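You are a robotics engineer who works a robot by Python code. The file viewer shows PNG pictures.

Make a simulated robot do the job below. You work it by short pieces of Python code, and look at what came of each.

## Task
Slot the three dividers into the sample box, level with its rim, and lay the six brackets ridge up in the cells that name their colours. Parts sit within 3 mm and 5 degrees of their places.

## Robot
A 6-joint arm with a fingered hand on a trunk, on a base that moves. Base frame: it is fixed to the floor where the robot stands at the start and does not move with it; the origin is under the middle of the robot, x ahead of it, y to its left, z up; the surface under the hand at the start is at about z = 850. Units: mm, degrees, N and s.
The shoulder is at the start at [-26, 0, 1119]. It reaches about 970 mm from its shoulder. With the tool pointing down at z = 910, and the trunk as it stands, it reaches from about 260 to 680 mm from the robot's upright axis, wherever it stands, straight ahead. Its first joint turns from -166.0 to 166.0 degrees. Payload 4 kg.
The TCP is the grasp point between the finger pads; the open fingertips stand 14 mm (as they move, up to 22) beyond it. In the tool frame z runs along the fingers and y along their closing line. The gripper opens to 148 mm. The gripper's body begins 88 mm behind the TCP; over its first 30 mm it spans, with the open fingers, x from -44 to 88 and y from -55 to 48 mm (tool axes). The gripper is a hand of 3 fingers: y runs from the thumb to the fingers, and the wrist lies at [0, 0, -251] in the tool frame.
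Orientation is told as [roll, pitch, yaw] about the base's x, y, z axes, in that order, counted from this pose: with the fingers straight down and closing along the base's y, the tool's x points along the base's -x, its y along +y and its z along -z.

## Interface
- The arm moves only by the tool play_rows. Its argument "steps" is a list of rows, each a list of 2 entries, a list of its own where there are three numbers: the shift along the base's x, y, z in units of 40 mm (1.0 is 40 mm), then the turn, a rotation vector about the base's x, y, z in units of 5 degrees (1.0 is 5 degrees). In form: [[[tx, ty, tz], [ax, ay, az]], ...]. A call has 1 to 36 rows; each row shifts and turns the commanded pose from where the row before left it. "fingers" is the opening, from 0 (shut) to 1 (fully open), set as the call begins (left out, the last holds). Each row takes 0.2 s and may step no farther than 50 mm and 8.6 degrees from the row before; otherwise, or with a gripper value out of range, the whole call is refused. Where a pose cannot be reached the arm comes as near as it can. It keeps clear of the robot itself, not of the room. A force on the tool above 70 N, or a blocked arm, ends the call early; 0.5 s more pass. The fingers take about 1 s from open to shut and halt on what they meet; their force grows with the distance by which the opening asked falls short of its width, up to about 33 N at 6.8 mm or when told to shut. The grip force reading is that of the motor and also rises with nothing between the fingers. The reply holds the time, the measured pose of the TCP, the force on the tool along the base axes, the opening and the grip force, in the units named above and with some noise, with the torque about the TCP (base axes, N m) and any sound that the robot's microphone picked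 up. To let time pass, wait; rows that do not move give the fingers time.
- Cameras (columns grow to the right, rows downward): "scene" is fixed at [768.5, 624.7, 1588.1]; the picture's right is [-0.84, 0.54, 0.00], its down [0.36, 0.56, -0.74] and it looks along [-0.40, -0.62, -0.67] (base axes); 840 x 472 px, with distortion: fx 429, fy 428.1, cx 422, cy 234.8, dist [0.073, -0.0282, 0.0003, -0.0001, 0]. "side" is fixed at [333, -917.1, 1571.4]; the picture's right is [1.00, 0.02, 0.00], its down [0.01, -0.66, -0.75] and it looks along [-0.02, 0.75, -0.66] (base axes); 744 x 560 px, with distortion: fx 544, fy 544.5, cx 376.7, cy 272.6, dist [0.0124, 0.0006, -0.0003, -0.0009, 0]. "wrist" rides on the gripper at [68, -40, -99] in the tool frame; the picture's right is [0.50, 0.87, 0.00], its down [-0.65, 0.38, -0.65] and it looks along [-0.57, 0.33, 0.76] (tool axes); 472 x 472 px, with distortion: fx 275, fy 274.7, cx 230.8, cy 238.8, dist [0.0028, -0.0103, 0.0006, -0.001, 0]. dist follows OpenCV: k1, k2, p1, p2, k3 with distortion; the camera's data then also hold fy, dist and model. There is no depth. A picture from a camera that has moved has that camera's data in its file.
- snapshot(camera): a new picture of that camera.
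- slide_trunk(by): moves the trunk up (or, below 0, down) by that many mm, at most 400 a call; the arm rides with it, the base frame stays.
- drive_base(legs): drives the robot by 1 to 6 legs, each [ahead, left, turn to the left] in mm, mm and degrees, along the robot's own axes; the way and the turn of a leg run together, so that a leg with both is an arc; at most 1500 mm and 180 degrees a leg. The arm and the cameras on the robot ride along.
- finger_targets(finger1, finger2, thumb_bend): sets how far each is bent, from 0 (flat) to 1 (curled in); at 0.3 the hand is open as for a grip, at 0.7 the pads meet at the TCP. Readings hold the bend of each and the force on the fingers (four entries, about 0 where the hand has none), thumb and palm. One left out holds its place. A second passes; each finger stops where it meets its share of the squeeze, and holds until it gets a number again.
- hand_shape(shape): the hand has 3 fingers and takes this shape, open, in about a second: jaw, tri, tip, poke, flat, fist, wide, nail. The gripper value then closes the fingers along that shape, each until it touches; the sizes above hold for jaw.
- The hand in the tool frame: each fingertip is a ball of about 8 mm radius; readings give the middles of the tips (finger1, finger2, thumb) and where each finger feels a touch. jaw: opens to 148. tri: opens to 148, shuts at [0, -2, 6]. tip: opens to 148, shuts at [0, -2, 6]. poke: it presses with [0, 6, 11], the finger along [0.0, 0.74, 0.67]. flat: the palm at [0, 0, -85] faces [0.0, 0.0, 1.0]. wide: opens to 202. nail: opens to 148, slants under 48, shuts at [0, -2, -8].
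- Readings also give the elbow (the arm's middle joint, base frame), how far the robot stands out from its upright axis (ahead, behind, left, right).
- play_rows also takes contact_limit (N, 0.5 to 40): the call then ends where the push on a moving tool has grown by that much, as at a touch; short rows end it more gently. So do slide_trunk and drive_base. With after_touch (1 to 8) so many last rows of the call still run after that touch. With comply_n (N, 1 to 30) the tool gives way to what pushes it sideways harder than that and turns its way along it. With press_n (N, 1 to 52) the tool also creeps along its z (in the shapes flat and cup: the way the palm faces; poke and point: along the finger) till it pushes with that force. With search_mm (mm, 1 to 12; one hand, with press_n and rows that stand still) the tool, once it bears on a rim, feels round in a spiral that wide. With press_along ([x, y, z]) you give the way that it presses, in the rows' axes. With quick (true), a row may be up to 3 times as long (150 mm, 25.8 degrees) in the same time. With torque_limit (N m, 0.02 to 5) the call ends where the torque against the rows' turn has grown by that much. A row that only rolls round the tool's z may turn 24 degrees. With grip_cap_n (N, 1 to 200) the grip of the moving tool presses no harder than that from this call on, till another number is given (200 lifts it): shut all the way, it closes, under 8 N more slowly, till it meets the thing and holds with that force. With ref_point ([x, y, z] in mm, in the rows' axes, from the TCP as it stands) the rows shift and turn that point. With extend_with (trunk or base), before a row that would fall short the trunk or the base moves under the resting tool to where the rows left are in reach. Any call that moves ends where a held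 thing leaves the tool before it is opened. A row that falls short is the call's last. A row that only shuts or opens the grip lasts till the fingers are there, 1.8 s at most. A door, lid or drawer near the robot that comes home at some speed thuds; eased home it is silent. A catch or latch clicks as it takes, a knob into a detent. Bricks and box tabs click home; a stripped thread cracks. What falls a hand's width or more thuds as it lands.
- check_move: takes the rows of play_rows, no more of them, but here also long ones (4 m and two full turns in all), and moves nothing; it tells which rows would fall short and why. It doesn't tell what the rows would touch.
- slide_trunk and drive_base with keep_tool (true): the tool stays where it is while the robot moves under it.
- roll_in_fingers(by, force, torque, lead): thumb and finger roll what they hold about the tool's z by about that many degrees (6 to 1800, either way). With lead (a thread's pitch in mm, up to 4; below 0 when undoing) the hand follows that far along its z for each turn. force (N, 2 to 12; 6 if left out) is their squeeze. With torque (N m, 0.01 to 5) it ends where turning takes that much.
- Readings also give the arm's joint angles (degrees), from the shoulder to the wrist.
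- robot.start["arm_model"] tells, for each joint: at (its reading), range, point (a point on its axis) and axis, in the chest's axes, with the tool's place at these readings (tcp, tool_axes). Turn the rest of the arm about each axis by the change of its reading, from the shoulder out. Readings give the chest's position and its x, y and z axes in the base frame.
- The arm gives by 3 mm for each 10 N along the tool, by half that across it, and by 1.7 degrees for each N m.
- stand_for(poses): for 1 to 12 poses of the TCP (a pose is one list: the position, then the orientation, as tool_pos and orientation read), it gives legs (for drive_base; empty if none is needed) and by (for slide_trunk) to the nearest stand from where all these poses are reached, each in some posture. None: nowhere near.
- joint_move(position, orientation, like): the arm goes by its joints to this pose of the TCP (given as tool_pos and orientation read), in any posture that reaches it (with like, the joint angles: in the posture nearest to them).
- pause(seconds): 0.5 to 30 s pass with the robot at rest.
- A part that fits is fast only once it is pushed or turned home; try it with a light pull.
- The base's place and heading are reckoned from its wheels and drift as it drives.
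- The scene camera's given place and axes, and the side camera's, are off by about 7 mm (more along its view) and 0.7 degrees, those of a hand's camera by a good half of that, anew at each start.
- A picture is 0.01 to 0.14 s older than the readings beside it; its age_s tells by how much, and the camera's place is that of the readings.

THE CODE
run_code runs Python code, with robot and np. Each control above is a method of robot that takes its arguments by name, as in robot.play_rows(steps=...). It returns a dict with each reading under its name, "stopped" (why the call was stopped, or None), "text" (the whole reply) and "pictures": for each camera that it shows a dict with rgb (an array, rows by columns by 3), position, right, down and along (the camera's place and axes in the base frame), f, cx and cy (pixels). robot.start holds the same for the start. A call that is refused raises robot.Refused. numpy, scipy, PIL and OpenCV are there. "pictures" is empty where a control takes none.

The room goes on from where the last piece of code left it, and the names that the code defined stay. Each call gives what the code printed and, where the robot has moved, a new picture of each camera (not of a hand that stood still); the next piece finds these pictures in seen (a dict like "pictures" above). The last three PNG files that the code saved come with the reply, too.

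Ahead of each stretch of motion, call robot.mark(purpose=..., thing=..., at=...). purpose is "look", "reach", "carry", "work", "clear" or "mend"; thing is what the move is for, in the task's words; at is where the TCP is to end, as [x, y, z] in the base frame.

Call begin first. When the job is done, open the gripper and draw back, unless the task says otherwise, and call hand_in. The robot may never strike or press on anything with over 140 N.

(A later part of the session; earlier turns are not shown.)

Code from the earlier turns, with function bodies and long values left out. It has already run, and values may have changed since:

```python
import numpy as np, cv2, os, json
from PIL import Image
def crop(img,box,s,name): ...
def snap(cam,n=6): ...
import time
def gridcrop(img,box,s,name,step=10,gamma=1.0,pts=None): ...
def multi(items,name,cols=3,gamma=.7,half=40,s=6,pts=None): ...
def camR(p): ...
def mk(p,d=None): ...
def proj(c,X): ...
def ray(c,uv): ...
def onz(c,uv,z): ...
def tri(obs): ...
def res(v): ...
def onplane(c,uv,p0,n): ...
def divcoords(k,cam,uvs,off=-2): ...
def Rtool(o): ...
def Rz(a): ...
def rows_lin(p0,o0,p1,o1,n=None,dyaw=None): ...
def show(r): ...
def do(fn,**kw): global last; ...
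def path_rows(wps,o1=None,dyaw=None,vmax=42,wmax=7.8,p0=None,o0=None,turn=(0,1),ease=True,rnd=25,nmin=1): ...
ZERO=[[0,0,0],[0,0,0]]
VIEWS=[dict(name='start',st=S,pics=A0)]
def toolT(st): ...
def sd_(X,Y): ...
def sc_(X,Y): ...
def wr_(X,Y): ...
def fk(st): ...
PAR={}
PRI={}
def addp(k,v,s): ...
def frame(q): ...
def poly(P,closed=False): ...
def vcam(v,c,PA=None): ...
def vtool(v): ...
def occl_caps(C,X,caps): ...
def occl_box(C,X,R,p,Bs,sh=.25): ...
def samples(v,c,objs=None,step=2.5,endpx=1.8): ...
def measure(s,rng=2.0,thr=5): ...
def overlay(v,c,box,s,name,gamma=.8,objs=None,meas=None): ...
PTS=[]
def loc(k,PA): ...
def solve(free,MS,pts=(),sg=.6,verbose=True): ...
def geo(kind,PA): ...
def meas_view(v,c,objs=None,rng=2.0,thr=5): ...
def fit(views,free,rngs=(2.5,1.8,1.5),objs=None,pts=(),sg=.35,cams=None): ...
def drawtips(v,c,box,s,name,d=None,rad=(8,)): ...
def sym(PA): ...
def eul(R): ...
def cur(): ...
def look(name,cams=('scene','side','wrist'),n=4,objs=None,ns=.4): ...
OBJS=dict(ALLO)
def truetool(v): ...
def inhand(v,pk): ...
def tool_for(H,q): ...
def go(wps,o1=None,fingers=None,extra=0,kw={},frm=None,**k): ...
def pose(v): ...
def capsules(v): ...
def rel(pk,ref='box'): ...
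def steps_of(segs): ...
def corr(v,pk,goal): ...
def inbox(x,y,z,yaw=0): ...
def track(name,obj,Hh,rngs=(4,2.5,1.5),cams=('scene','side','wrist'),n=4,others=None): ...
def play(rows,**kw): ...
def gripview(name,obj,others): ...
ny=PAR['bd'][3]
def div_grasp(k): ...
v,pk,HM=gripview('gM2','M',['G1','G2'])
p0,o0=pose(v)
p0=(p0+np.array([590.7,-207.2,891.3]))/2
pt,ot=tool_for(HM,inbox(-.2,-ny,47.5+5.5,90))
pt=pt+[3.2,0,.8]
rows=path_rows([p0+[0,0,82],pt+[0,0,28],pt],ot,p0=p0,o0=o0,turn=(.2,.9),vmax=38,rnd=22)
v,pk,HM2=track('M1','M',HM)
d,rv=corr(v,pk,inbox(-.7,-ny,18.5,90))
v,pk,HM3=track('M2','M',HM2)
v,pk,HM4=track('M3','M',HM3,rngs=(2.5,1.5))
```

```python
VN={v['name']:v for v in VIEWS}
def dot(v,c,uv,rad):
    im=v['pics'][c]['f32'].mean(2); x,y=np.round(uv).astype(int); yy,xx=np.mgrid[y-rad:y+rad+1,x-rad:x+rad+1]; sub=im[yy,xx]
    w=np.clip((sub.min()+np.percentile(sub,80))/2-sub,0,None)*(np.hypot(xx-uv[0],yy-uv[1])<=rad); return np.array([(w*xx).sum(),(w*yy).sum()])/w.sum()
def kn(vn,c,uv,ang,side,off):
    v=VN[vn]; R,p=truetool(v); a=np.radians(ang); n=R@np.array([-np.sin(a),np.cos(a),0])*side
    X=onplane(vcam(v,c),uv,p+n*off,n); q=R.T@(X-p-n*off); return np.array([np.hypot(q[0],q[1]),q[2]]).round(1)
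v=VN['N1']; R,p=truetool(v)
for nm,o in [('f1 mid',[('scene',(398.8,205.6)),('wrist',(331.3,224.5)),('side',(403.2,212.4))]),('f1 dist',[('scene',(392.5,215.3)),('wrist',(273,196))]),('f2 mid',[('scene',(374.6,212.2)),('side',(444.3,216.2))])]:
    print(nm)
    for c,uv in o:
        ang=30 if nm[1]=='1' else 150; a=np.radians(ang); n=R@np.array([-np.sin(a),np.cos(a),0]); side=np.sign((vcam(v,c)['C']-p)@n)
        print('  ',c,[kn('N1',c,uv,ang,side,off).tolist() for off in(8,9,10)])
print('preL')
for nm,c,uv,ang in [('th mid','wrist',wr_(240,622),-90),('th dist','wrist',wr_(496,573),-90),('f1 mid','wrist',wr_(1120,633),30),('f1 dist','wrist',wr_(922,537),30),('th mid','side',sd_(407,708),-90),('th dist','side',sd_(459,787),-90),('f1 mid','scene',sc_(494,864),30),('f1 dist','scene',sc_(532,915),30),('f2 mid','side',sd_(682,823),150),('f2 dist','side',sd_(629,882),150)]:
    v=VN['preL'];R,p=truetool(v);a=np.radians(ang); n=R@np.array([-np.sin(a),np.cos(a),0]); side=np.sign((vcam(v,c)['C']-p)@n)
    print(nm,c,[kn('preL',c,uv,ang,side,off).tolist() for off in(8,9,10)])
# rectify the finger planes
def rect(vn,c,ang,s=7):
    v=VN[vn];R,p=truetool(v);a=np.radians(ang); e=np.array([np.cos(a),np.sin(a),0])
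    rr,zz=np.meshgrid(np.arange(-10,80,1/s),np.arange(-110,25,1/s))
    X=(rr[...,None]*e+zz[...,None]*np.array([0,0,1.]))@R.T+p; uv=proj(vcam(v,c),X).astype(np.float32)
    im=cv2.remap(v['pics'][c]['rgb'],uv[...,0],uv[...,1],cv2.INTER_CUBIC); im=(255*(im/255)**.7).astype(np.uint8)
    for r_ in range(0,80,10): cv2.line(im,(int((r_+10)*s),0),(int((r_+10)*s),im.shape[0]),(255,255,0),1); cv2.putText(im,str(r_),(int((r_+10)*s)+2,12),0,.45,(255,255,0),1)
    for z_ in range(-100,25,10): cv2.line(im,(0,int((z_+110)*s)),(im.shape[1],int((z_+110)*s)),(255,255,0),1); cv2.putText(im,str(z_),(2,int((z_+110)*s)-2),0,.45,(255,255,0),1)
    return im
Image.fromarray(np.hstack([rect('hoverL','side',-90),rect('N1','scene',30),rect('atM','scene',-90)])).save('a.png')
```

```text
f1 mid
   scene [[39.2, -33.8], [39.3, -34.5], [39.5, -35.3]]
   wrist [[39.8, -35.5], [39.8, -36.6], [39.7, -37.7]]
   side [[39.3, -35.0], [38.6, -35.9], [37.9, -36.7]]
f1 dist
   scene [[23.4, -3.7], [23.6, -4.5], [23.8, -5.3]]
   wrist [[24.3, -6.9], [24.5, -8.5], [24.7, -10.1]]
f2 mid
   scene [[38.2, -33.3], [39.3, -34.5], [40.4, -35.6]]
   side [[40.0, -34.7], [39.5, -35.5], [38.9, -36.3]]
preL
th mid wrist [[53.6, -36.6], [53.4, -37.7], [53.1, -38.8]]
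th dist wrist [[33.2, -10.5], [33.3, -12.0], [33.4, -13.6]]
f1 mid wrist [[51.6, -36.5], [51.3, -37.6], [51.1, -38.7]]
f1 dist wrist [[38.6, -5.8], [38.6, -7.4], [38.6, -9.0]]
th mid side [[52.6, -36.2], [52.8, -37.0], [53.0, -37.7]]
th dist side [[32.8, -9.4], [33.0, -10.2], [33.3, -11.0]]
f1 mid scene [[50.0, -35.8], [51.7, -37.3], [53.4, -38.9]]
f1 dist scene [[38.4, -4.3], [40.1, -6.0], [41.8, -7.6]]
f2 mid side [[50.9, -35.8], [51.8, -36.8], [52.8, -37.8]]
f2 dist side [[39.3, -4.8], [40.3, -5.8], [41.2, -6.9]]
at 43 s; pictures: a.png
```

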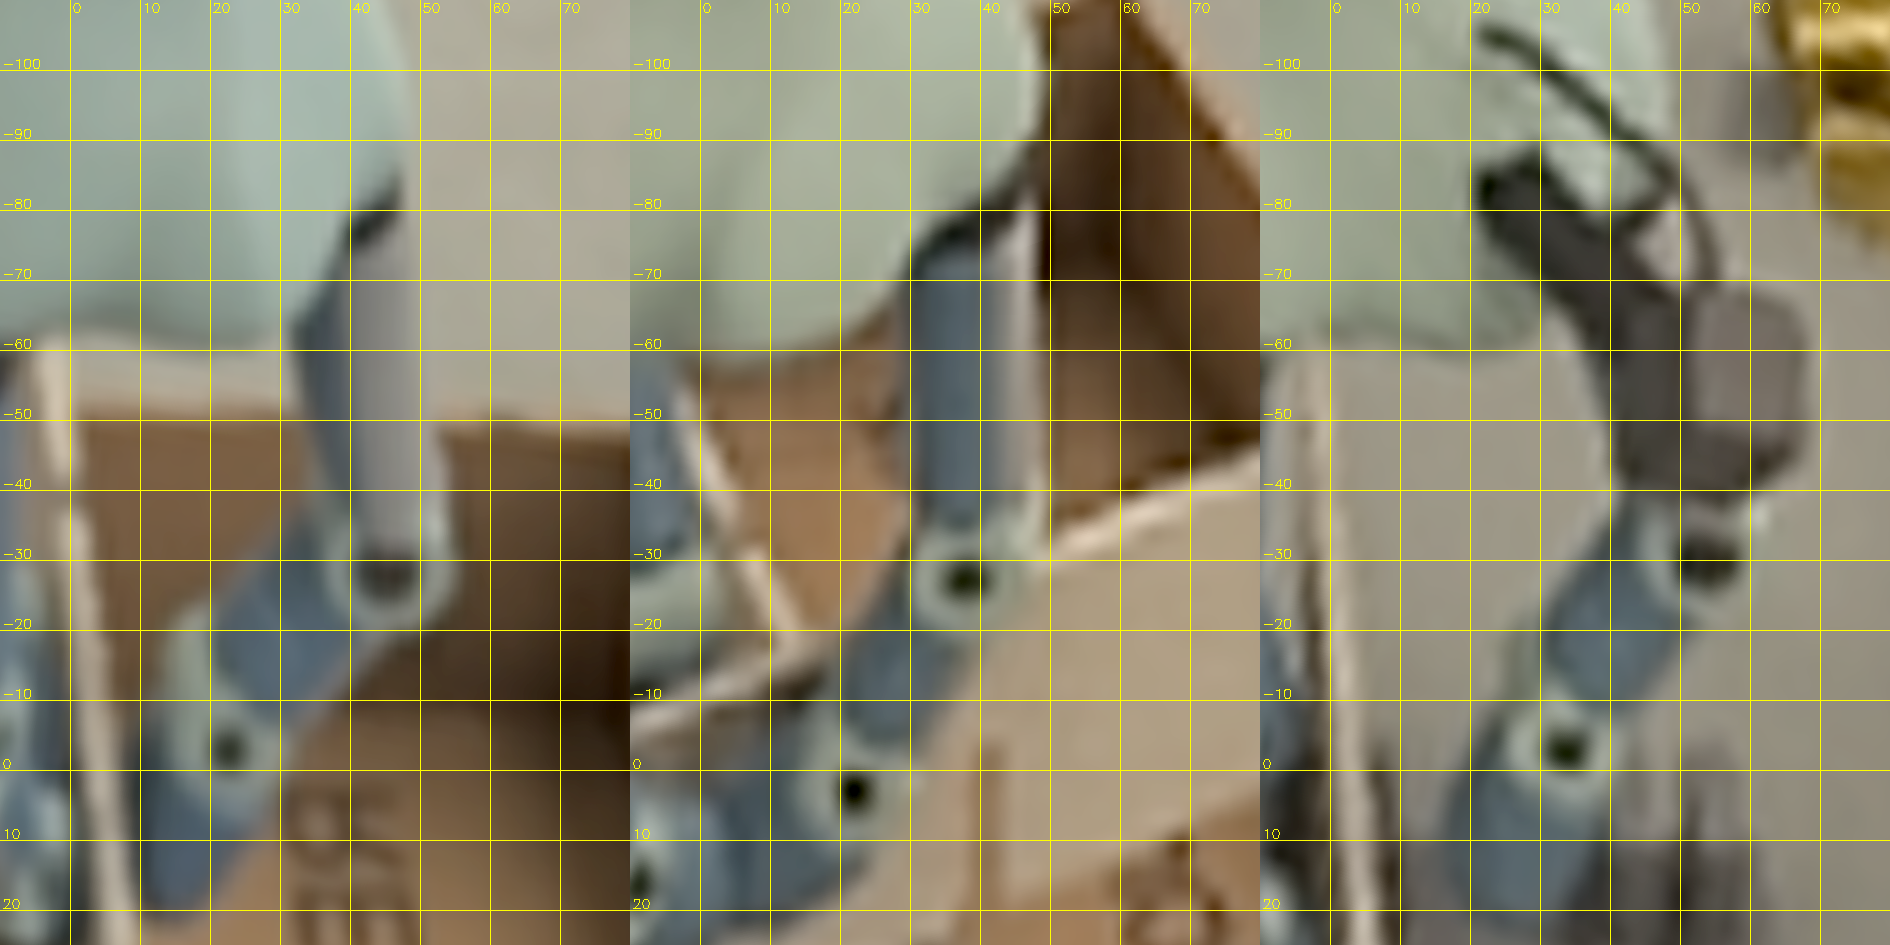

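```python
t=time.time()
use=[VN[k] for k in['start','preL','atL','hoverL','atN','N1','M1','atM']]
for k in['atN','atM']: VN[k]['skip']=('scene','side')
free=['cam_scene','cam_side','cam_wrist','bd','dd','kd','kd2','box','L','M','N','K1','K2','G1','G2','R1','R2','L_h','L_in','N_in','N_N1','M_M1']+['n_'+v['name'] for v in use]
MS=fit(use,free,rngs=(1.5,),pts=PTS); print(time.time()-t)
```

```text
cam_scene [0.74, 3.25, 2.69, -0.52, -0.71, 0.5] +- [1.25, 0.77, 1.42, 0.03, 0.06, 0.05]
cam_side [0.43, 3.43, 9.95, -0.21, -0.03, -0.23] +- [0.94, 0.62, 1.25, 0.02, 0.06, 0.05]
cam_wrist [-0.05, 2.28, -0.69, -0.18, -0.2, 0.13] +- [0.18, 0.52, 0.61, 0.03, 0.05, 0.06]
bd [110.06, 143.24, 4.0, 47.1, 2.94, 13.95, 1.72, 3.33] +- [0.14, 0.19, 0.04, 0.07, 0.06, 0.12, 0.11, 0.43]
dd [148.39, 138.67, 115.29, 104.88, 13.57, 47.42, 4.08, 2.75, 1.8, 4.21] +- [0.3, 0.36, 0.19, 0.2, 0.17, 0.11, 0.02, 0.02, 0.05, 0.29]
kd [41.19, 48.75, 21.12, 24.51, 9.19, 19.53] +- [0.07, 0.07, 0.08, 0.21, 0.04, 0.07]
kd2 [39.91, 39.12] +- [0.16, 0.18]
box [356.09, -131.84, 898.31, -0.0, 0.01, -7.94] +- [0.35, 0.28, 0.67, 0.02, 0.02, 0.07]
L [643.86, -172.25, 898.98, -0.0, -0.07, -7.91] +- [0.34, 0.37, 0.67, 0.03, 0.1, 0.07]
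M [594.22, -165.24, 899.01, -0.0, -0.16, -7.98] +- [0.31, 0.32, 0.67, 0.03, 0.06, 0.08]
N [544.68, -158.32, 898.91, -0.0, -0.06, -7.94] +- [0.3, 0.29, 0.67, 0.03, 0.07, 0.07]
K1 [264.26, -507.8, 846.8, -0.01, 0.01, -27.44] +- [0.47, 0.49, 0.68, 0.03, 0.03, 0.13]
K2 [668.09, 110.07, 846.89, -0.01, -0.01, -49.81] +- [0.55, 0.57, 0.68, 0.03, 0.03, 0.19]
G1 [430.16, -388.38, 846.75, 0.01, 0.01, 87.34] +- [0.33, 0.33, 0.68, 0.03, 0.03, 0.19]
G2 [620.33, -481.35, 846.8, -0.0, 0.02, -16.15] +- [0.43, 0.47, 0.68, 0.03, 0.03, 0.14]
R1 [604.38, 296.76, 846.75, -0.0, 0.0, 59.92] +- [0.72, 0.72, 0.68, 0.03, 0.03, 0.17]
R2 [434.35, 266.47, 846.8, 0.0, -0.0, 9.67] +- [0.69, 0.65, 0.68, 0.03, 0.03, 0.24]
L_h [354.96, -131.42, 952.9, 0.12, -0.15, -8.3] +- [0.35, 0.31, 0.69, 0.12, 0.09, 0.08]
L_in [355.97, -131.79, 898.22, -0.09, 0.07, -7.92] +- [0.35, 0.3, 0.67, 0.12, 0.07, 0.07]
N_in [362.68, -85.64, 897.57, 0.02, -1.77, 81.99] +- [0.43, 0.35, 0.67, 0.13, 0.6, 0.13]
N_N1 [358.86, -84.89, 951.74, -0.38, -0.9, 82.54] +- [0.39, 0.32, 0.68, 0.12, 0.1, 0.08]
M_M1 [349.71, -179.35, 951.3, -0.59, 0.04, 81.53] +- [0.34, 0.28, 0.68, 0.11, 0.1, 0.09]
n_start [0.28, -0.02, -0.13, -0.08, 0.02, -0.0] +- [0.41, 0.37, 0.44, 0.04, 0.04, 0.04]
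n_preL [0.69, -0.52, -0.39, -0.01, -0.05, -0.02] +- [0.32, 0.29, 0.28, 0.04, 0.05, 0.05]
n_atL [0.14, 0.4, -0.3, 0.07, -0.05, 0.06] +- [0.31, 0.27, 0.28, 0.04, 0.05, 0.05]
n_hoverL [-0.35, -0.33, 0.12, 0.01, 0.04, -0.0] +- [0.33, 0.29, 0.27, 0.04, 0.04, 0.04]
n_atN [-0.36, -0.15, 0.04, 0.08, 0.04, -0.05] +- [0.27, 0.25, 0.26, 0.04, 0.05, 0.04]
n_N1 [-0.49, 0.8, -0.08, -0.04, -0.01, 0.0] +- [0.34, 0.28, 0.27, 0.04, 0.04, 0.04]
n_M1 [-0.15, 0.12, -0.06, -0.07, -0.0, 0.06] +- [0.3, 0.29, 0.27, 0.04, 0.04, 0.04]
n_atM [-0.39, -0.15, 0.78, 0.02, 0.01, -0.02] +- [0.29, 0.28, 0.31, 0.05, 0.06, 0.05]
{('start', 'scene'): (684, 0.12), ('start', 'side'): (977, 0.15), ('start', 'wrist'): (777, 0.23), ('preL', 'wrist'): (867, 0.11), ('atL', 'wrist'): (791, 0.11), ('hoverL', 'scene'): (660, 0.12), ('hoverL', 'side'): (906, 0.15), ('hoverL', 'wrist'): (1042, 0.11), ('atN', 'wrist'): (896, 0.12), ('N1', 'scene'): (633, 0.14), ('N1', 'side'): (924, 0.17), ('N1', 'wrist'): (1129, 0.1), ('M1', 'scene'): (683, 0.16), ('M1', 'side'): (837, 0.19), ('M1', 'wrist'): (1246, 0.12), ('atM', 'wrist'): (464, 0.14)}
114.53889894485474
at 43 s; pictures: none, as the robot has not moved
```

```python
v=VN['M3']; fit([v],['n_M3','M_M3'],rngs=(1.5,)); print(rel('M_M3'))
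addp('M_in',inbox(0.3,-ny,0,90),[1,1,1,.3,2,.3]); OBJS['M']='M_in'
p0,o0=pose(v); p0=p0-[0,0,1.]
YOFF=10.
def br_grasp(k,flip=0):
    q=PAR[OBJS[k]]; psi=q[5]-90+flip; t=q[:3]+Rtool([0,0,psi])@np.array([0,YOFF,0]); t[2]=q[2]+18.7; return t,psi
tgt,psi=br_grasp('G1'); print(tgt,psi)
robot.mark(purpose='clear',thing='second cross divider',at=(p0+[0,0,30]).tolist())
r=play([ZERO]+steps_of([([0,0,30],[0,0,0],2)]),fingers=.08)
p1=p0+[0,0,30]
robot.mark(purpose='reach',thing='gold bracket',at=tgt.tolist())
r=play(path_rows([p1+[0,0,20],tgt+[0,0,72],tgt+[0,0,24]],[0,0,psi],p0=p1,o0=o0,vmax=34,turn=(.04,.78),rnd=30),fingers=.33)
def seeK(name,k,cams=('wrist',)):
    v=look(name,cams,ns=.6); fit([v],['n_'+name],rngs=(6,3,1.5),cams=['wrist']); h=inhand(v,OBJS[k]); print('bracket in tool',h[1].round(2),h[0].round(3).tolist()); return v
v=seeK('preG1','G1',('scene','side','wrist'))
fit([v],['N_in','L_in','M_in'],rngs=(2,1.5),objs=['L','N','M']); print(rel('L_in'),rel('N_in'),rel('M_in'))
overlay(v,'wrist',(0,0,472,420),3,'a.png');
```

```text
n_M3 [0.69, 1.27, -0.04, -0.07, 0.03, 0.0] +- [0.08, 0.09, 0.08, 0.04, 0.02, 0.02]
M_M3 [350.21, -178.64, 898.28, 0.28, 0.71, 82.14] +- [0.36, 0.1, 0.22, 0.15, 0.17, 0.07]
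{('M3', 'scene'): (681, 0.17), ('M3', 'side'): (852, 0.2), ('M3', 'wrist'): (1088, 0.14)}
(array([ 6.400e-01, -4.716e+01, -4.000e-02]), array([ 0.28,  0.71, 90.08]))
[ 430.62231332 -378.38868971  865.44702219] -2.6583619335214053
{'stopped': None, 'time_s': 44.9, 'tool_pos': [392.5, -182.0, 917.5], 'orientation': [-0.9, 0.8, -7.3], 'contact_force': [0.2, 0.8, 0.4], 'ft_torque': [0.01, 0.0, -0.03], 'grip_width': 10.6, 'finger_force': 0.0, 'bend': [0.7, 0.69, 0.67], 'finger forces': [0.1, 0.2, 0.0, 0.0, 0.3, 0.1], 'fingertips': [[7.6, 6.4, 3.7], [-9.6, 5.4, 5.0], [0.4, -14.2, 5.7]], 'joint angles': [23.4, 23.3, 0.0, 112.9, 3.4, 37.1, -108.6], "joints allow a turn about the tool's z of": [280.0, -60.0], 'robot x, y, heading': [-0.8, -1.6, -0.1], 'chest position': [-56.2, 1.0, 1124.2]}
now [ 392.68 -180.58  915.71] [-0.95  0.8  -7.32] rows 3
{'stopped': None, 'time_s': 47.3, 'tool_pos': [431.1, -377.3, 890.1], 'orientation': [0.0, 0.1, -2.5], 'contact_force': [-0.2, 0.4, -0.9], 'ft_torque': [0.04, 0.02, -0.02], 'grip_width': 47.5, 'finger_force': 0.0, 'bend': [0.57, 0.57, 0.57], 'finger forces': [0.1, 0.0, 0.0, 0.0, 0.0, 0.0], 'fingertips': [[27.5, 16.1, 6.1], [-27.9, 16.3, 7.1], [-0.8, -32.6, 6.0]], 'joint angles': [40.0, 42.7, 0.0, 81.9, 6.7, 49.6, -131.6], "joints allow a turn about the tool's z of": [300.0, -40.0], 'robot x, y, heading': [-0.8, -1.6, -0.1], 'chest position': [-56.2, 0.9, 1124.2]}
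now [ 430.59 -377.38  889.79] [ 0.06  0.12 -2.56] rows 10
n_preG1 [-1.31, -0.14, -0.98, -0.06, -0.06, -0.04] +- [0.19, 0.18, 0.1, 0.06, 0.06, 0.05]
{('preG1', 'wrist'): (248, 0.34)}
bracket in tool [-0.37 -9.64 43.6 ] [[-0.002, 1.0, 0.003], [1.0, 0.002, 0.002], [0.002, 0.003, -1.0]]
N_in [361.87, -85.51, 897.75, 0.02, -0.82, 82.09] +- [0.46, 0.4, 0.34, 0.21, 0.64, 0.22]
L_in [356.16, -131.85, 897.82, 0.19, 0.41, -7.95] +- [0.26, 0.82, 0.64, 0.25, 0.34, 0.1]
M_in [350.01, -179.11, 898.26, 0.13, 1.27, 82.18] +- [0.51, 0.4, 0.22, 0.18, 0.69, 0.19]
{('preG1', 'scene'): (242, 0.14), ('preG1', 'side'): (244, 0.28), ('preG1', 'wrist'): (5, 0.14)}
(array([ 0.07,  0.  , -0.49]), array([ 0.19,  0.4 , -0.01])) (array([-0.69, 46.68, -0.56]), array([ 1.000e-02, -8.200e-01,  9.003e+01])) (array([  0.51, -47.66,  -0.05]), array([ 0.12,  1.26, 90.13]))
at 47 s; pictures: scene, wrist, side, a.png
```

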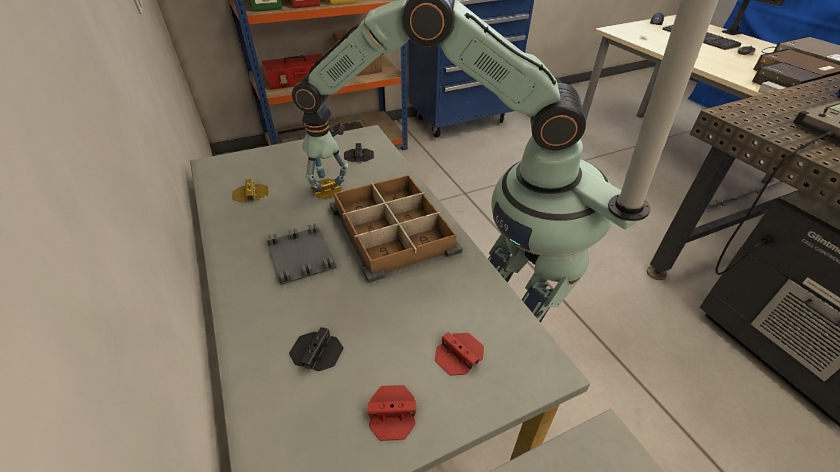

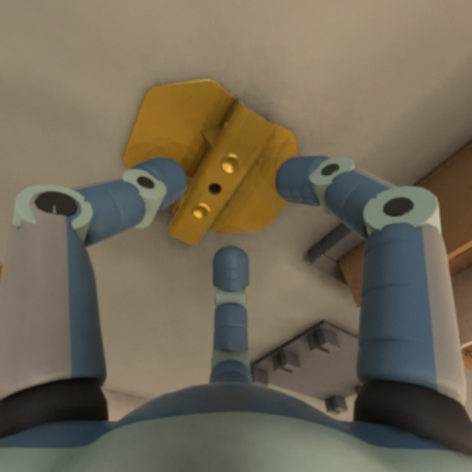

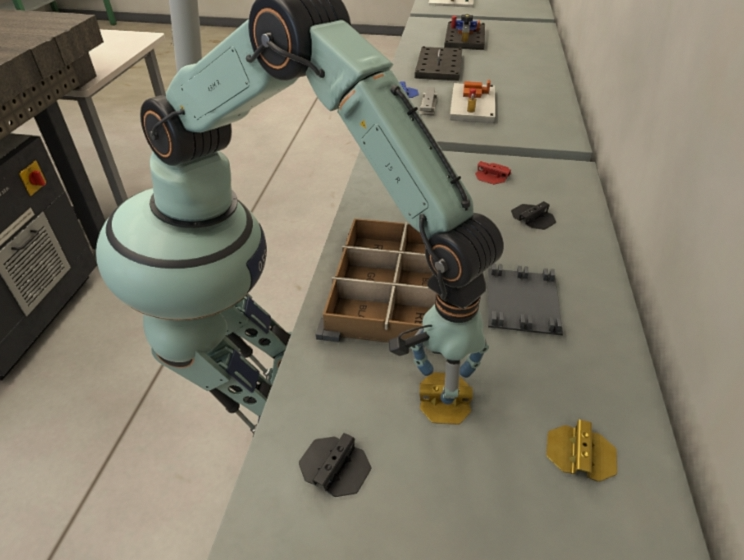

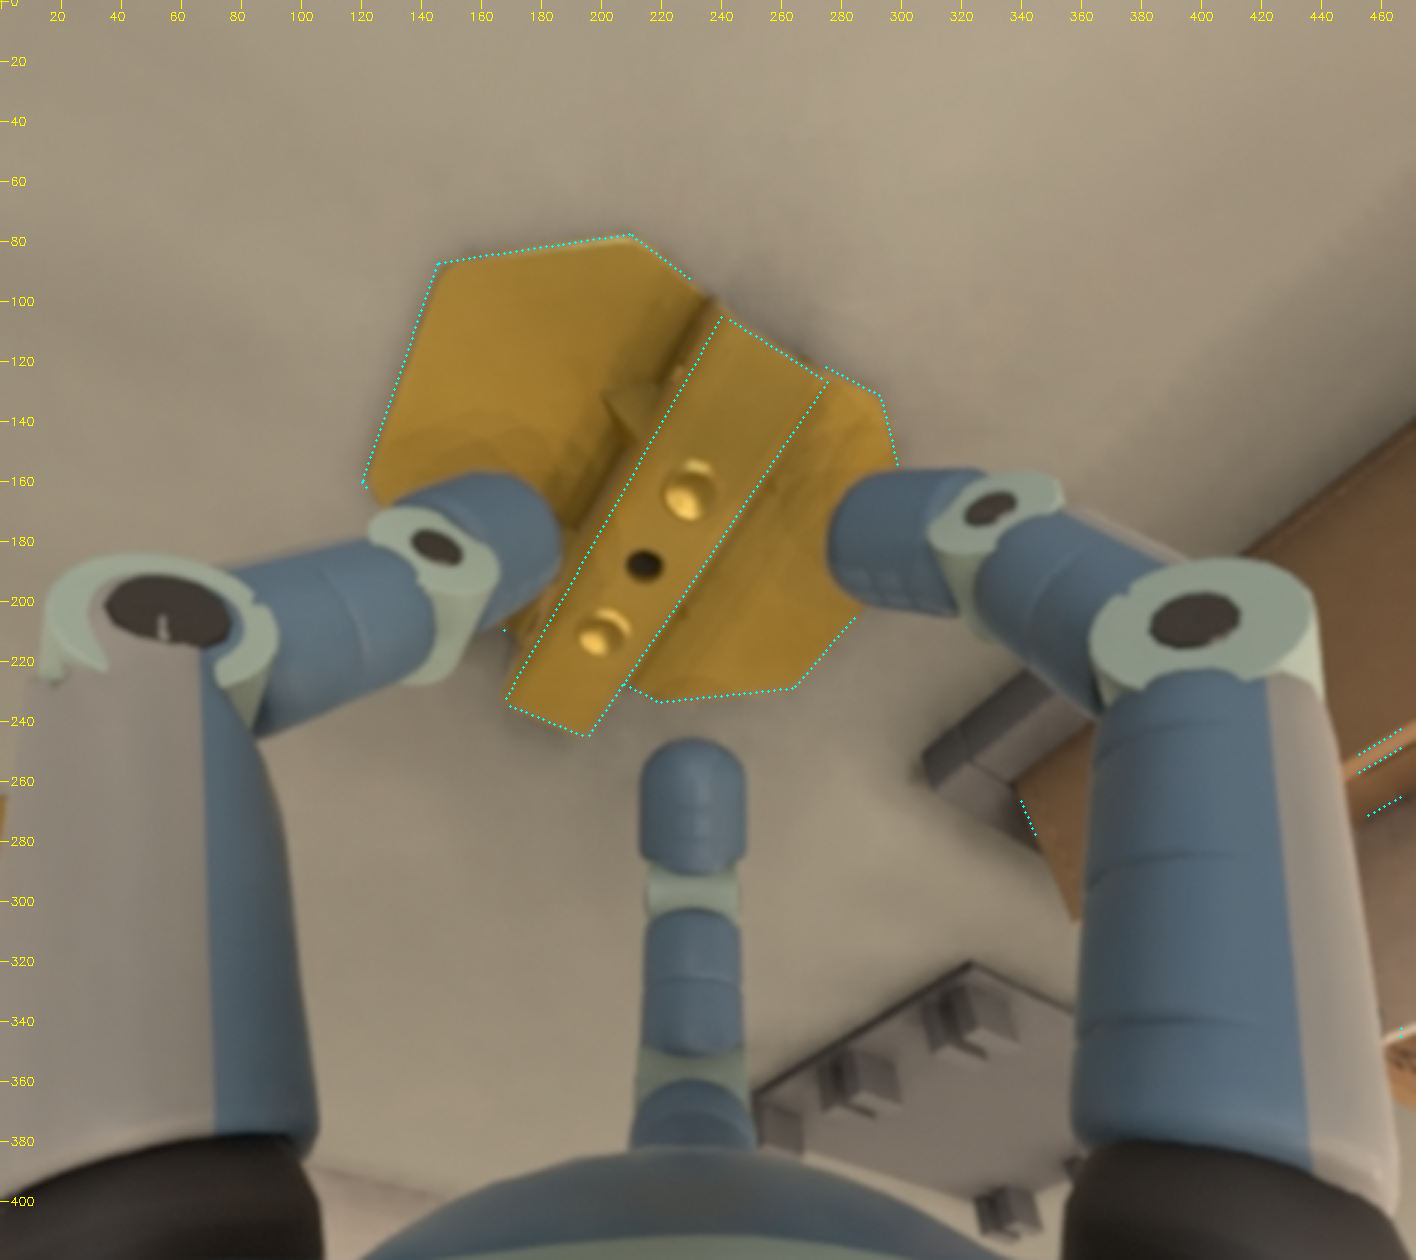

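```python
def down_to(v,k):
    R,p=truetool(v); Hh=inhand(v,OBJS[k]); d=R@(Hh[1]-np.array([0,-YOFF,18.7])); a=np.degrees(np.arctan2(Hh[0][1,1]*np.sign(Hh[0][0,1]),abs(Hh[0][0,1])))
    print('shift',d.round(2),'turn',round(-a,2)); return d,np.array([0,0,-a])
d,rv=down_to(v,'G1')
r=play(steps_of([([d[0],d[1],d[2]*.35],rv,1),([0,0,d[2]*.65],[0,0,0],2)]),grip_cap_n=15)
r=do(robot.finger_targets,finger1=.715,finger2=.715,thumb_bend=.63); print(r['text'])
```

```text
shift [  0.29   0.39 -24.9 ] turn -0.11
{'stopped': None, 'time_s': 48.4, 'tool_pos': [432.2, -378.2, 867.7], 'orientation': [0.0, 0.0, -2.4], 'contact_force': [1.0, -0.2, 4.2], 'ft_torque': [0.0, 0.0, 0.0], 'grip_width': 48.1, 'finger_force': 0.1, 'bend': [0.57, 0.57, 0.57], 'finger forces': [1.3, 1.5, 0.0, 0.1, 0.7, 0.0], 'fingertips': [[27.5, 16.1, 6.1], [-27.9, 16.3, 7.1], [-0.8, -32.6, 6.0]], 'touch': [[27.3, 17.7, 15.5], [-26.4, 15.0, 15.1], [0.2, -35.7, 15.0]], 'joint angles': [39.8, 45.0, 0.0, 81.8, 6.9, 47.3, -131.8], "joints allow a turn about the tool's z of": [300.0, -40.0], 'robot x, y, heading': [-0.8, -1.6, -0.1], 'chest position': [-56.4, 1.2, 1124.3]}
now [ 430.24 -378.33  866.51] [-0.07  0.04 -2.43] rows 3
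{'stopped': None, 'time_s': 49.3, 'tool_pos': [430.8, -379.8, 868.1], 'orientation': [-0.1, 0.0, -2.5], 'contact_force': [-0.8, -0.8, 6.1], 'mean force': [-0.34, -0.12, 5.04], 'ft_torque': [0.03, 0.03, -0.01], 'grip_width': 32.4, 'finger_force': 3.2, 'bend': [0.58, 0.58, 0.62], 'finger forces': [2.3, 2.8, 0.0, 0.0, 1.4, 0.0], 'fingertips': [[24.9, 14.5, 6.7], [-26.1, 14.6, 7.3], [-0.7, -26.0, 7.5]], 'touch': [[25.5, 15.0, 16.0], [-25.8, 13.9, 16.1], [0.5, -22.0, 9.9]], 'joint angles': [39.9, 44.9, 0.0, 81.9, 6.9, 47.3, -131.8], 'robot x, y, heading': [-0.8, -1.6, -0.1], 'chest position': [-56.6, 1.1, 1124.2]}
time_s: 49.3
tool_pos: [430.8, -379.8, 868.1]
orientation: [-0.1, 0.0, -2.5]
contact_force: [-0.8, -0.8, 6.1]
mean force: [-0.34, -0.12, 5.04]
ft_torque: [0.03, 0.03, -0.01]
grip_width: 32.4
finger_force: 3.2
shape: fingers
bend: [0.58, 0.58, 0.62]
finger forces: [2.3, 2.8, 0.0, 0.0, 1.4, 0.0]
fingertips: [[24.9, 14.5, 6.7], [-26.1, 14.6, 7.3], [-0.7, -26.0, 7.5]]
touch: [[25.5, 15.0, 16.0], [-25.8, 13.9, 16.1], [0.5, -22.0, 9.9]]
joint angles: [39.9, 44.9, 0.0, 81.9, 6.9, 47.3, -131.8]
elbow: [229.5, -190.1, 1323.8]
trunk travel left (down, up): [-269.0, 47.0]
robot x, y, heading: [-0.8, -1.6, -0.1]
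stands out: [496.0, 282.0, 356.0, 445.0]
chest position: [-56.6, 1.1, 1124.2]
chest axes: [[0.9905, -0.0001, -0.1376], [0.0, 1.0, -0.0001], [0.1376, 0.0001, 0.9905]]
at 49 s; pictures: scene, wrist, side
```

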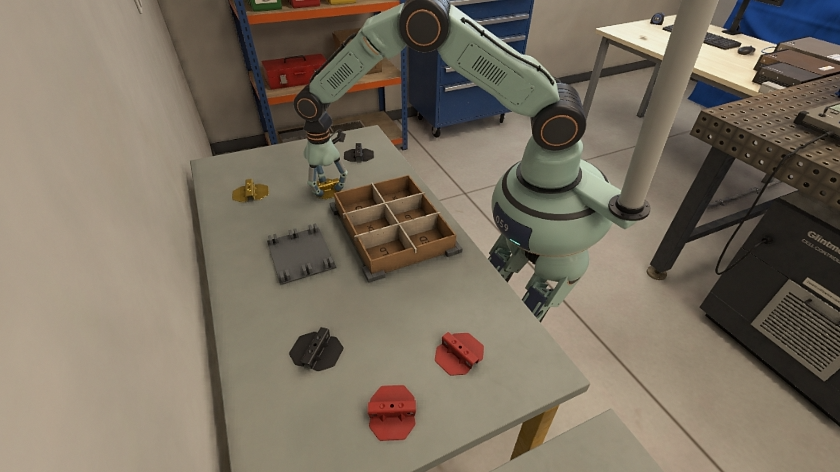

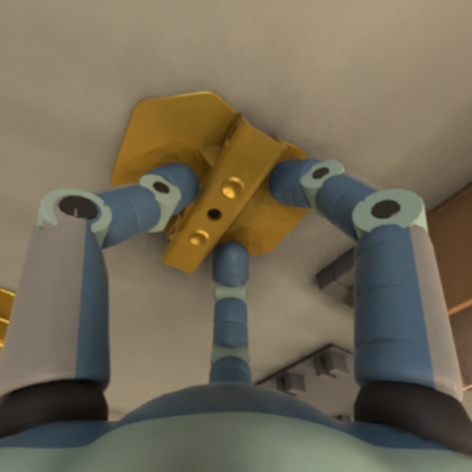

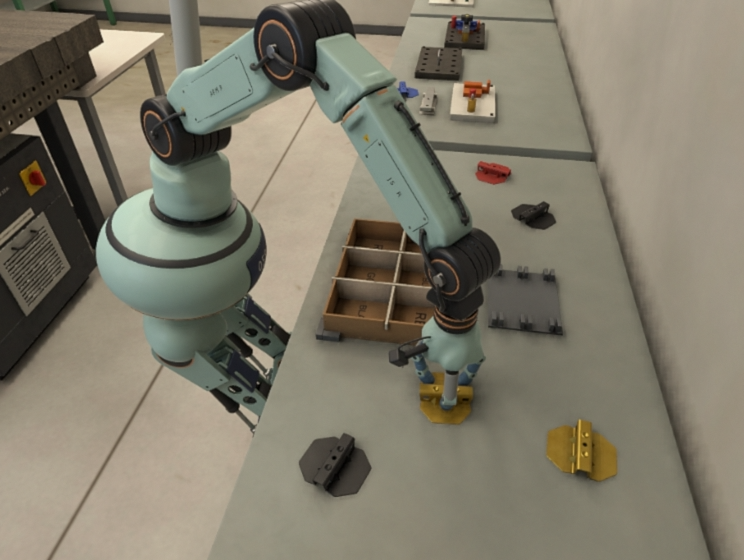

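```python
addp('G1_a',PAR['G1'],[3,3,.3,.1,.1,3]); OBJS['G1']='G1_a'
v=look('tG1',ns=.6); fit([v],['n_tG1','G1_a'],rngs=(6,3,1.5),cams=['wrist']); h=inhand(v,'G1_a'); print(h[1].round(2),h[0].round(3).tolist(),pose(v))
overlay(v,'wrist',(80,60,380,320),4.5,'a.png');gridcrop(v['pics']['side']['rgb'],(400,340,500,430),12,'b.png',gamma=.8);
```

```text
n_tG1 [-0.03, 0.7, -0.08, 0.04, -0.03, -0.03] +- [0.41, 0.32, 0.44, 0.07, 0.06, 0.07]
G1_a [430.24, -387.58, 846.93, -0.04, 0.11, 86.99] +- [0.45, 0.37, 0.19, 0.09, 0.09, 0.14]
{('tG1', 'wrist'): (245, 0.23)}
[ 0.11 -8.72 20.35] [[-0.009, 1.0, -0.0], [1.0, 0.009, 0.001], [0.001, -0.0, -1.0]] (array([ 430.70657672, -378.86524858,  867.27877194]), array([-0.02272374, -0.06480841, -2.50443554]))
at 49 s; pictures: a.png, b.png
```

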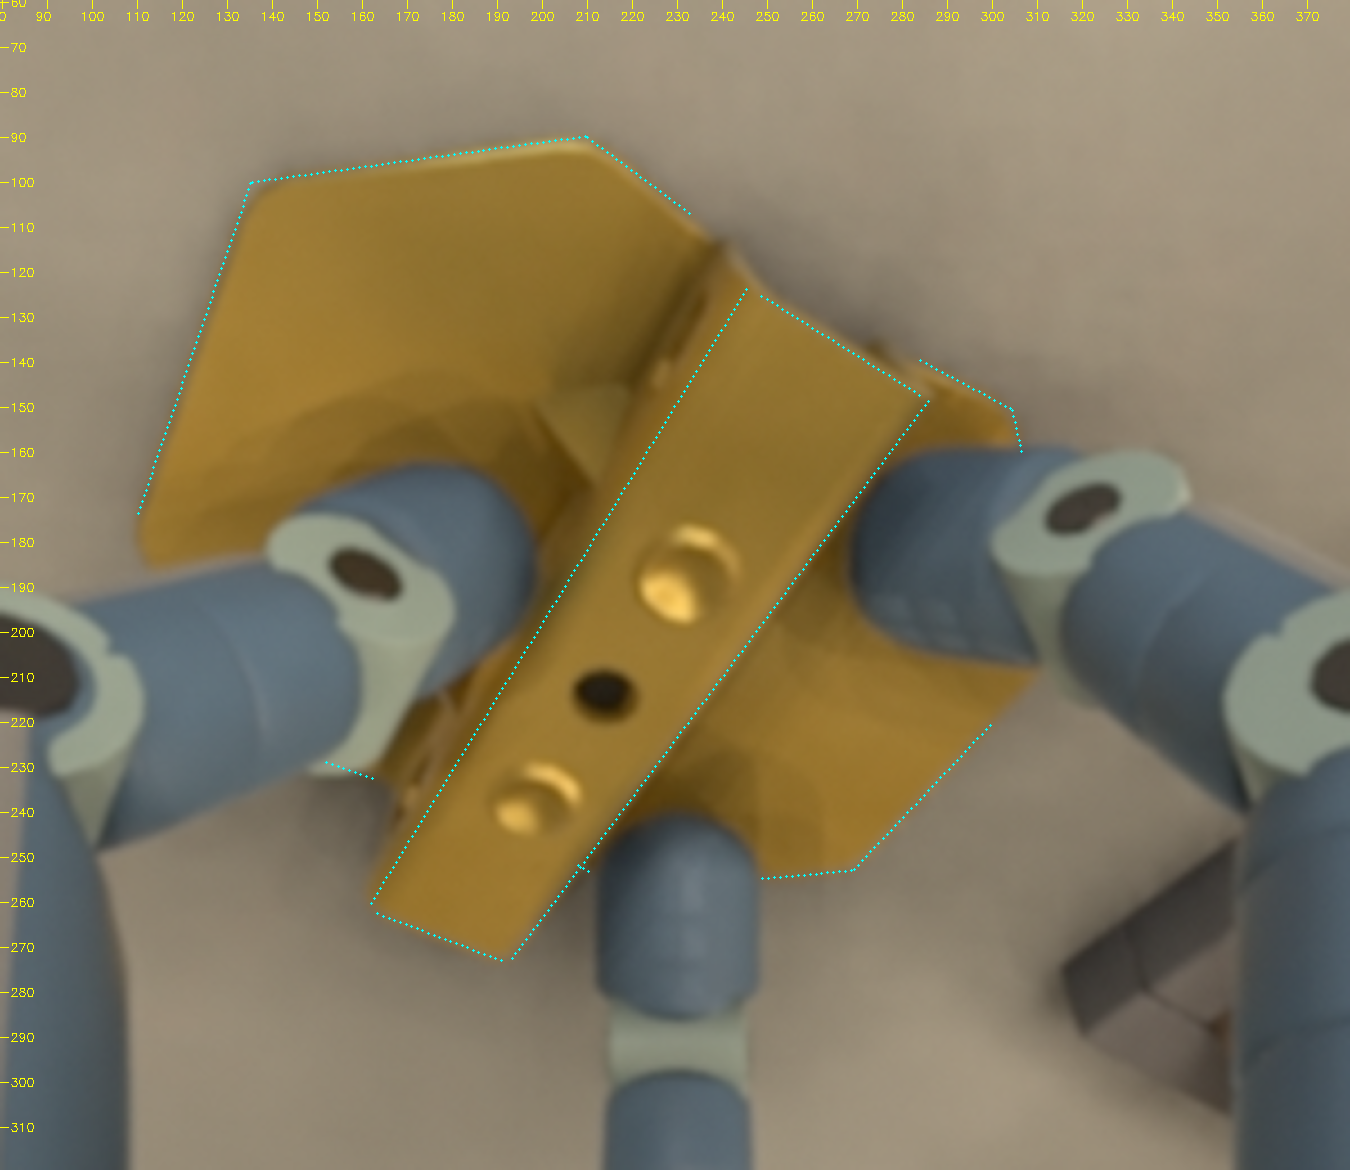

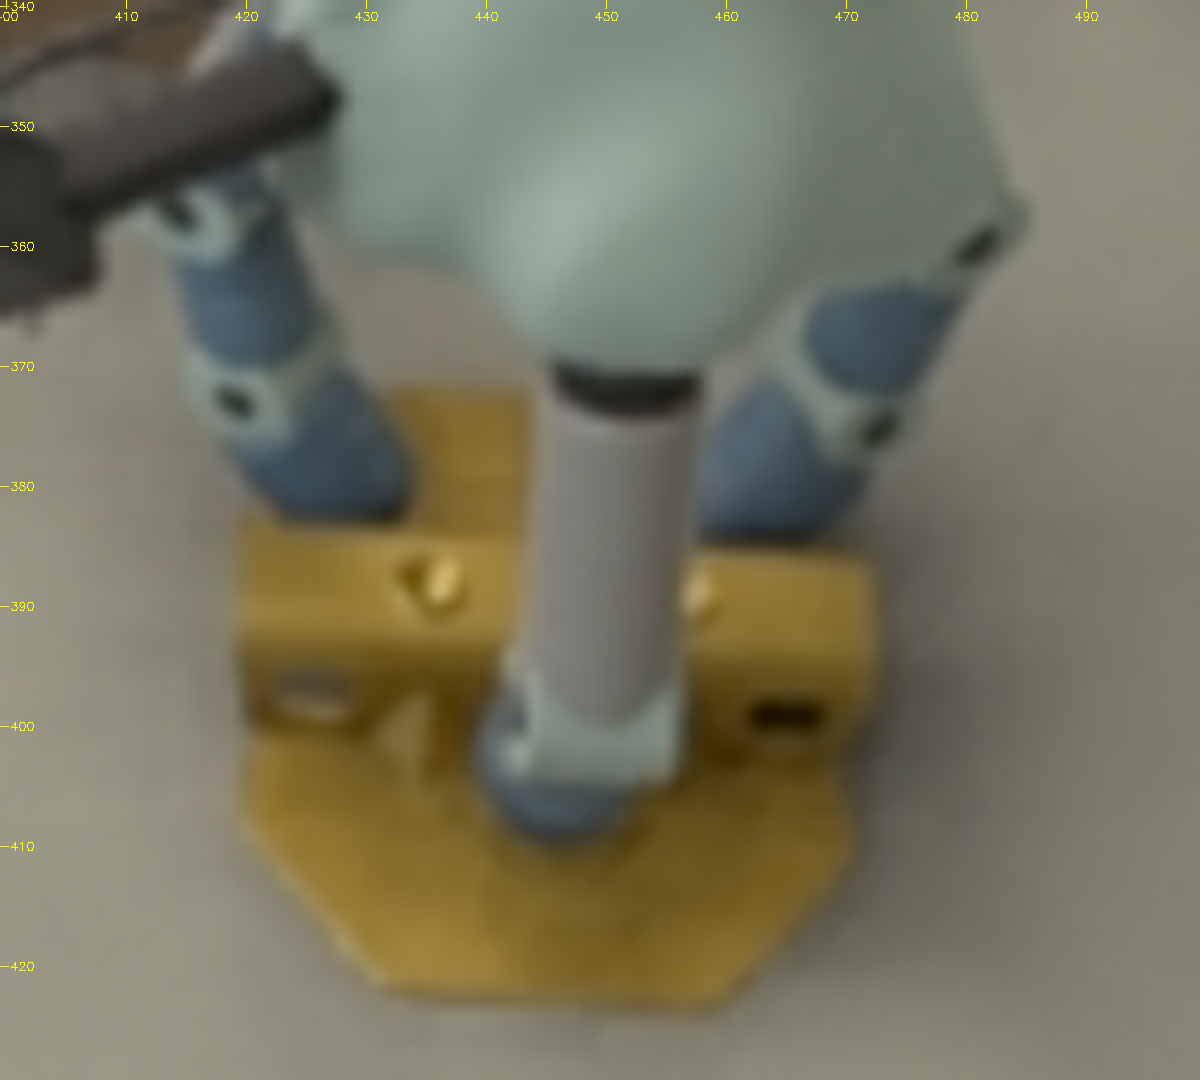

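```python
ZOFF=23.
robot.mark(purpose='mend',thing='gold bracket',at=[430.7,-378.,869.9])
r=play(steps_of([([0,.8,4.3],[0,0,-.3],1)])+[ZERO]*2)
```

```text
{'stopped': 'stopped in row 3: the held thing left the tool; the commanded pose is now the measured one', 'time_s': 50.5, 'tool_pos': [431.4, -377.0, 869.2], 'orientation': [0.0, -0.1, -3.0], 'contact_force': [0.7, -0.6, -0.1], 'mean force': [-0.53, 0.18, 0.06], 'ft_torque': [0.01, 0.0, -0.03], 'grip_width': 30.2, 'finger_force': 0.3, 'bend': [0.57, 0.56, 0.64], 'finger forces': [0.0, 0.0, 0.0, 0.0, 0.4, 0.0], 'fingertips': [[26.1, 15.5, 7.8], [-29.0, 16.0, 8.9], [0.2, -21.6, 7.2]], 'touch': [None, None, [0.5, -14.0, 8.0]], 'joint angles': [39.8, 44.5, 0.0, 82.2, 6.9, 47.3, -131.2], "joints allow a turn about the tool's z of": [300.0, -40.0], 'robot x, y, heading': [-0.8, -1.6, -0.1], 'chest position': [-56.3, 1.0, 1124.2], 'stopped in row 3': 'the held thing left the tool; the commanded pose is now the measured one'}
now [ 431.95 -377.98  870.06] [-0.03  0.02 -3.01] rows 3
at 51 s; pictures: scene, wrist, side
```

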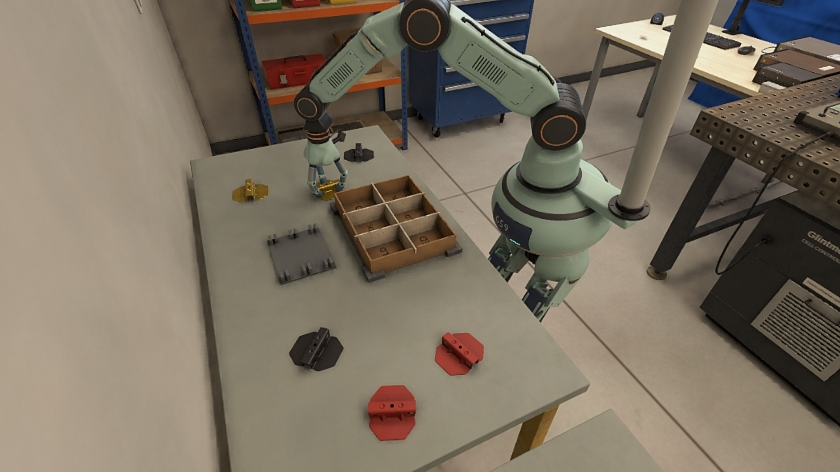

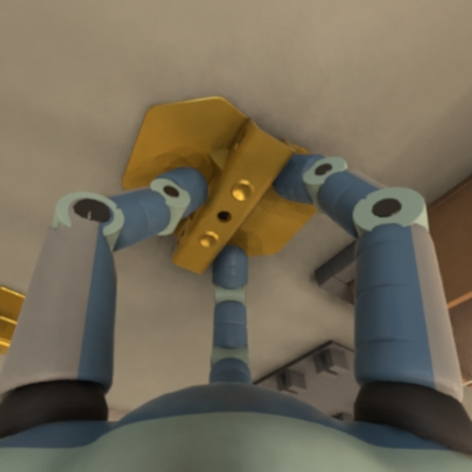

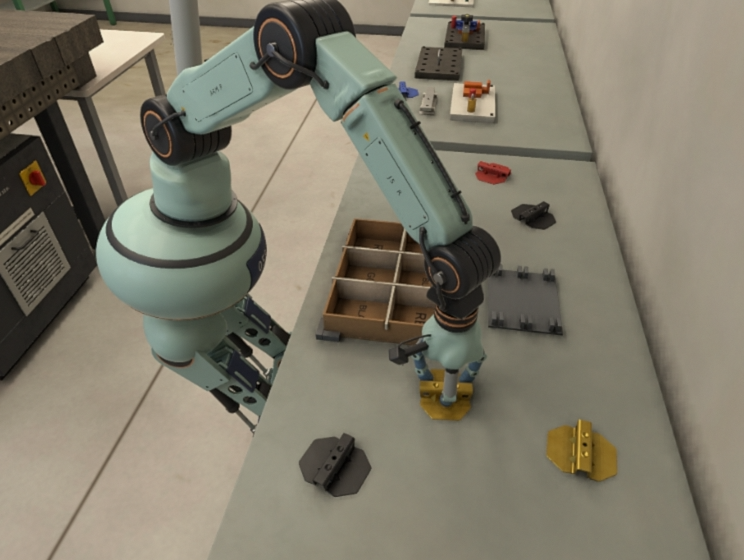

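```python
robot.mark(purpose='reach',thing='gold bracket',at=[431.5,-377.6,869.9])
r=do(robot.finger_targets,finger1=.72,finger2=.72)
def holdK(name,k,guess=None):
    pk=k+'_'+name; addp(pk,PAR[OBJS[k]],[6,6,2,3,3,4]); OBJS[k]=pk
    v=look(name,('wrist',),ns=.6)
    if guess is not None:
        R,p=truetool(v); PAR[pk][:2]=(p+R@np.array(guess))[:2]; PRI[pk]=PAR[pk].copy()
    fit([v],[pk],rngs=(10,6,3,1.5),objs=[k]); h=inhand(v,pk); print('in hand',h[1].round(2),h[0].round(3).tolist()); return v,pk,h
v,pk,HK=holdK('h1','G1',[0,-7,23])
overlay(v,'wrist',(80,60,380,320),4.5,'a.png');
```

```text
{'stopped': None, 'time_s': 51.7, 'tool_pos': [431.2, -376.9, 870.7], 'orientation': [0.0, -0.1, -3.0], 'contact_force': [-0.1, 1.8, 2.3], 'mean force': [-0.07, 0.32, 0.96], 'ft_torque': [0.05, -0.04, 0.01], 'grip_width': 24.6, 'finger_force': 4.6, 'bend': [0.61, 0.63, 0.64], 'finger forces': [2.2, 4.2, 0.0, 0.1, 2.7, 0.0], 'fingertips': [[19.6, 10.7, 8.8], [-17.2, 11.3, 8.4], [0.1, -22.5, 8.3]], 'touch': [[18.2, 5.9, 11.8], [-16.9, 6.2, 14.6], [-0.3, -17.4, 8.2]], 'joint angles': [39.8, 44.4, 0.0, 82.2, 7.0, 47.4, -131.3], 'robot x, y, heading': [-0.8, -1.6, -0.1], 'chest position': [-56.3, 1.2, 1124.3]}
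G1_h1 [431.09, -383.05, 846.59, -0.99, 0.51, 85.82] +- [0.09, 0.06, 0.16, 0.17, 0.17, 0.15]
{('h1', 'wrist'): (205, 0.24)}
in hand [-0.18 -6.57 23.24] [[-0.022, 1.0, 0.015], [1.0, 0.021, 0.01], [0.01, 0.016, -1.0]]
at 52 s; pictures: scene, wrist, side, a.png
```

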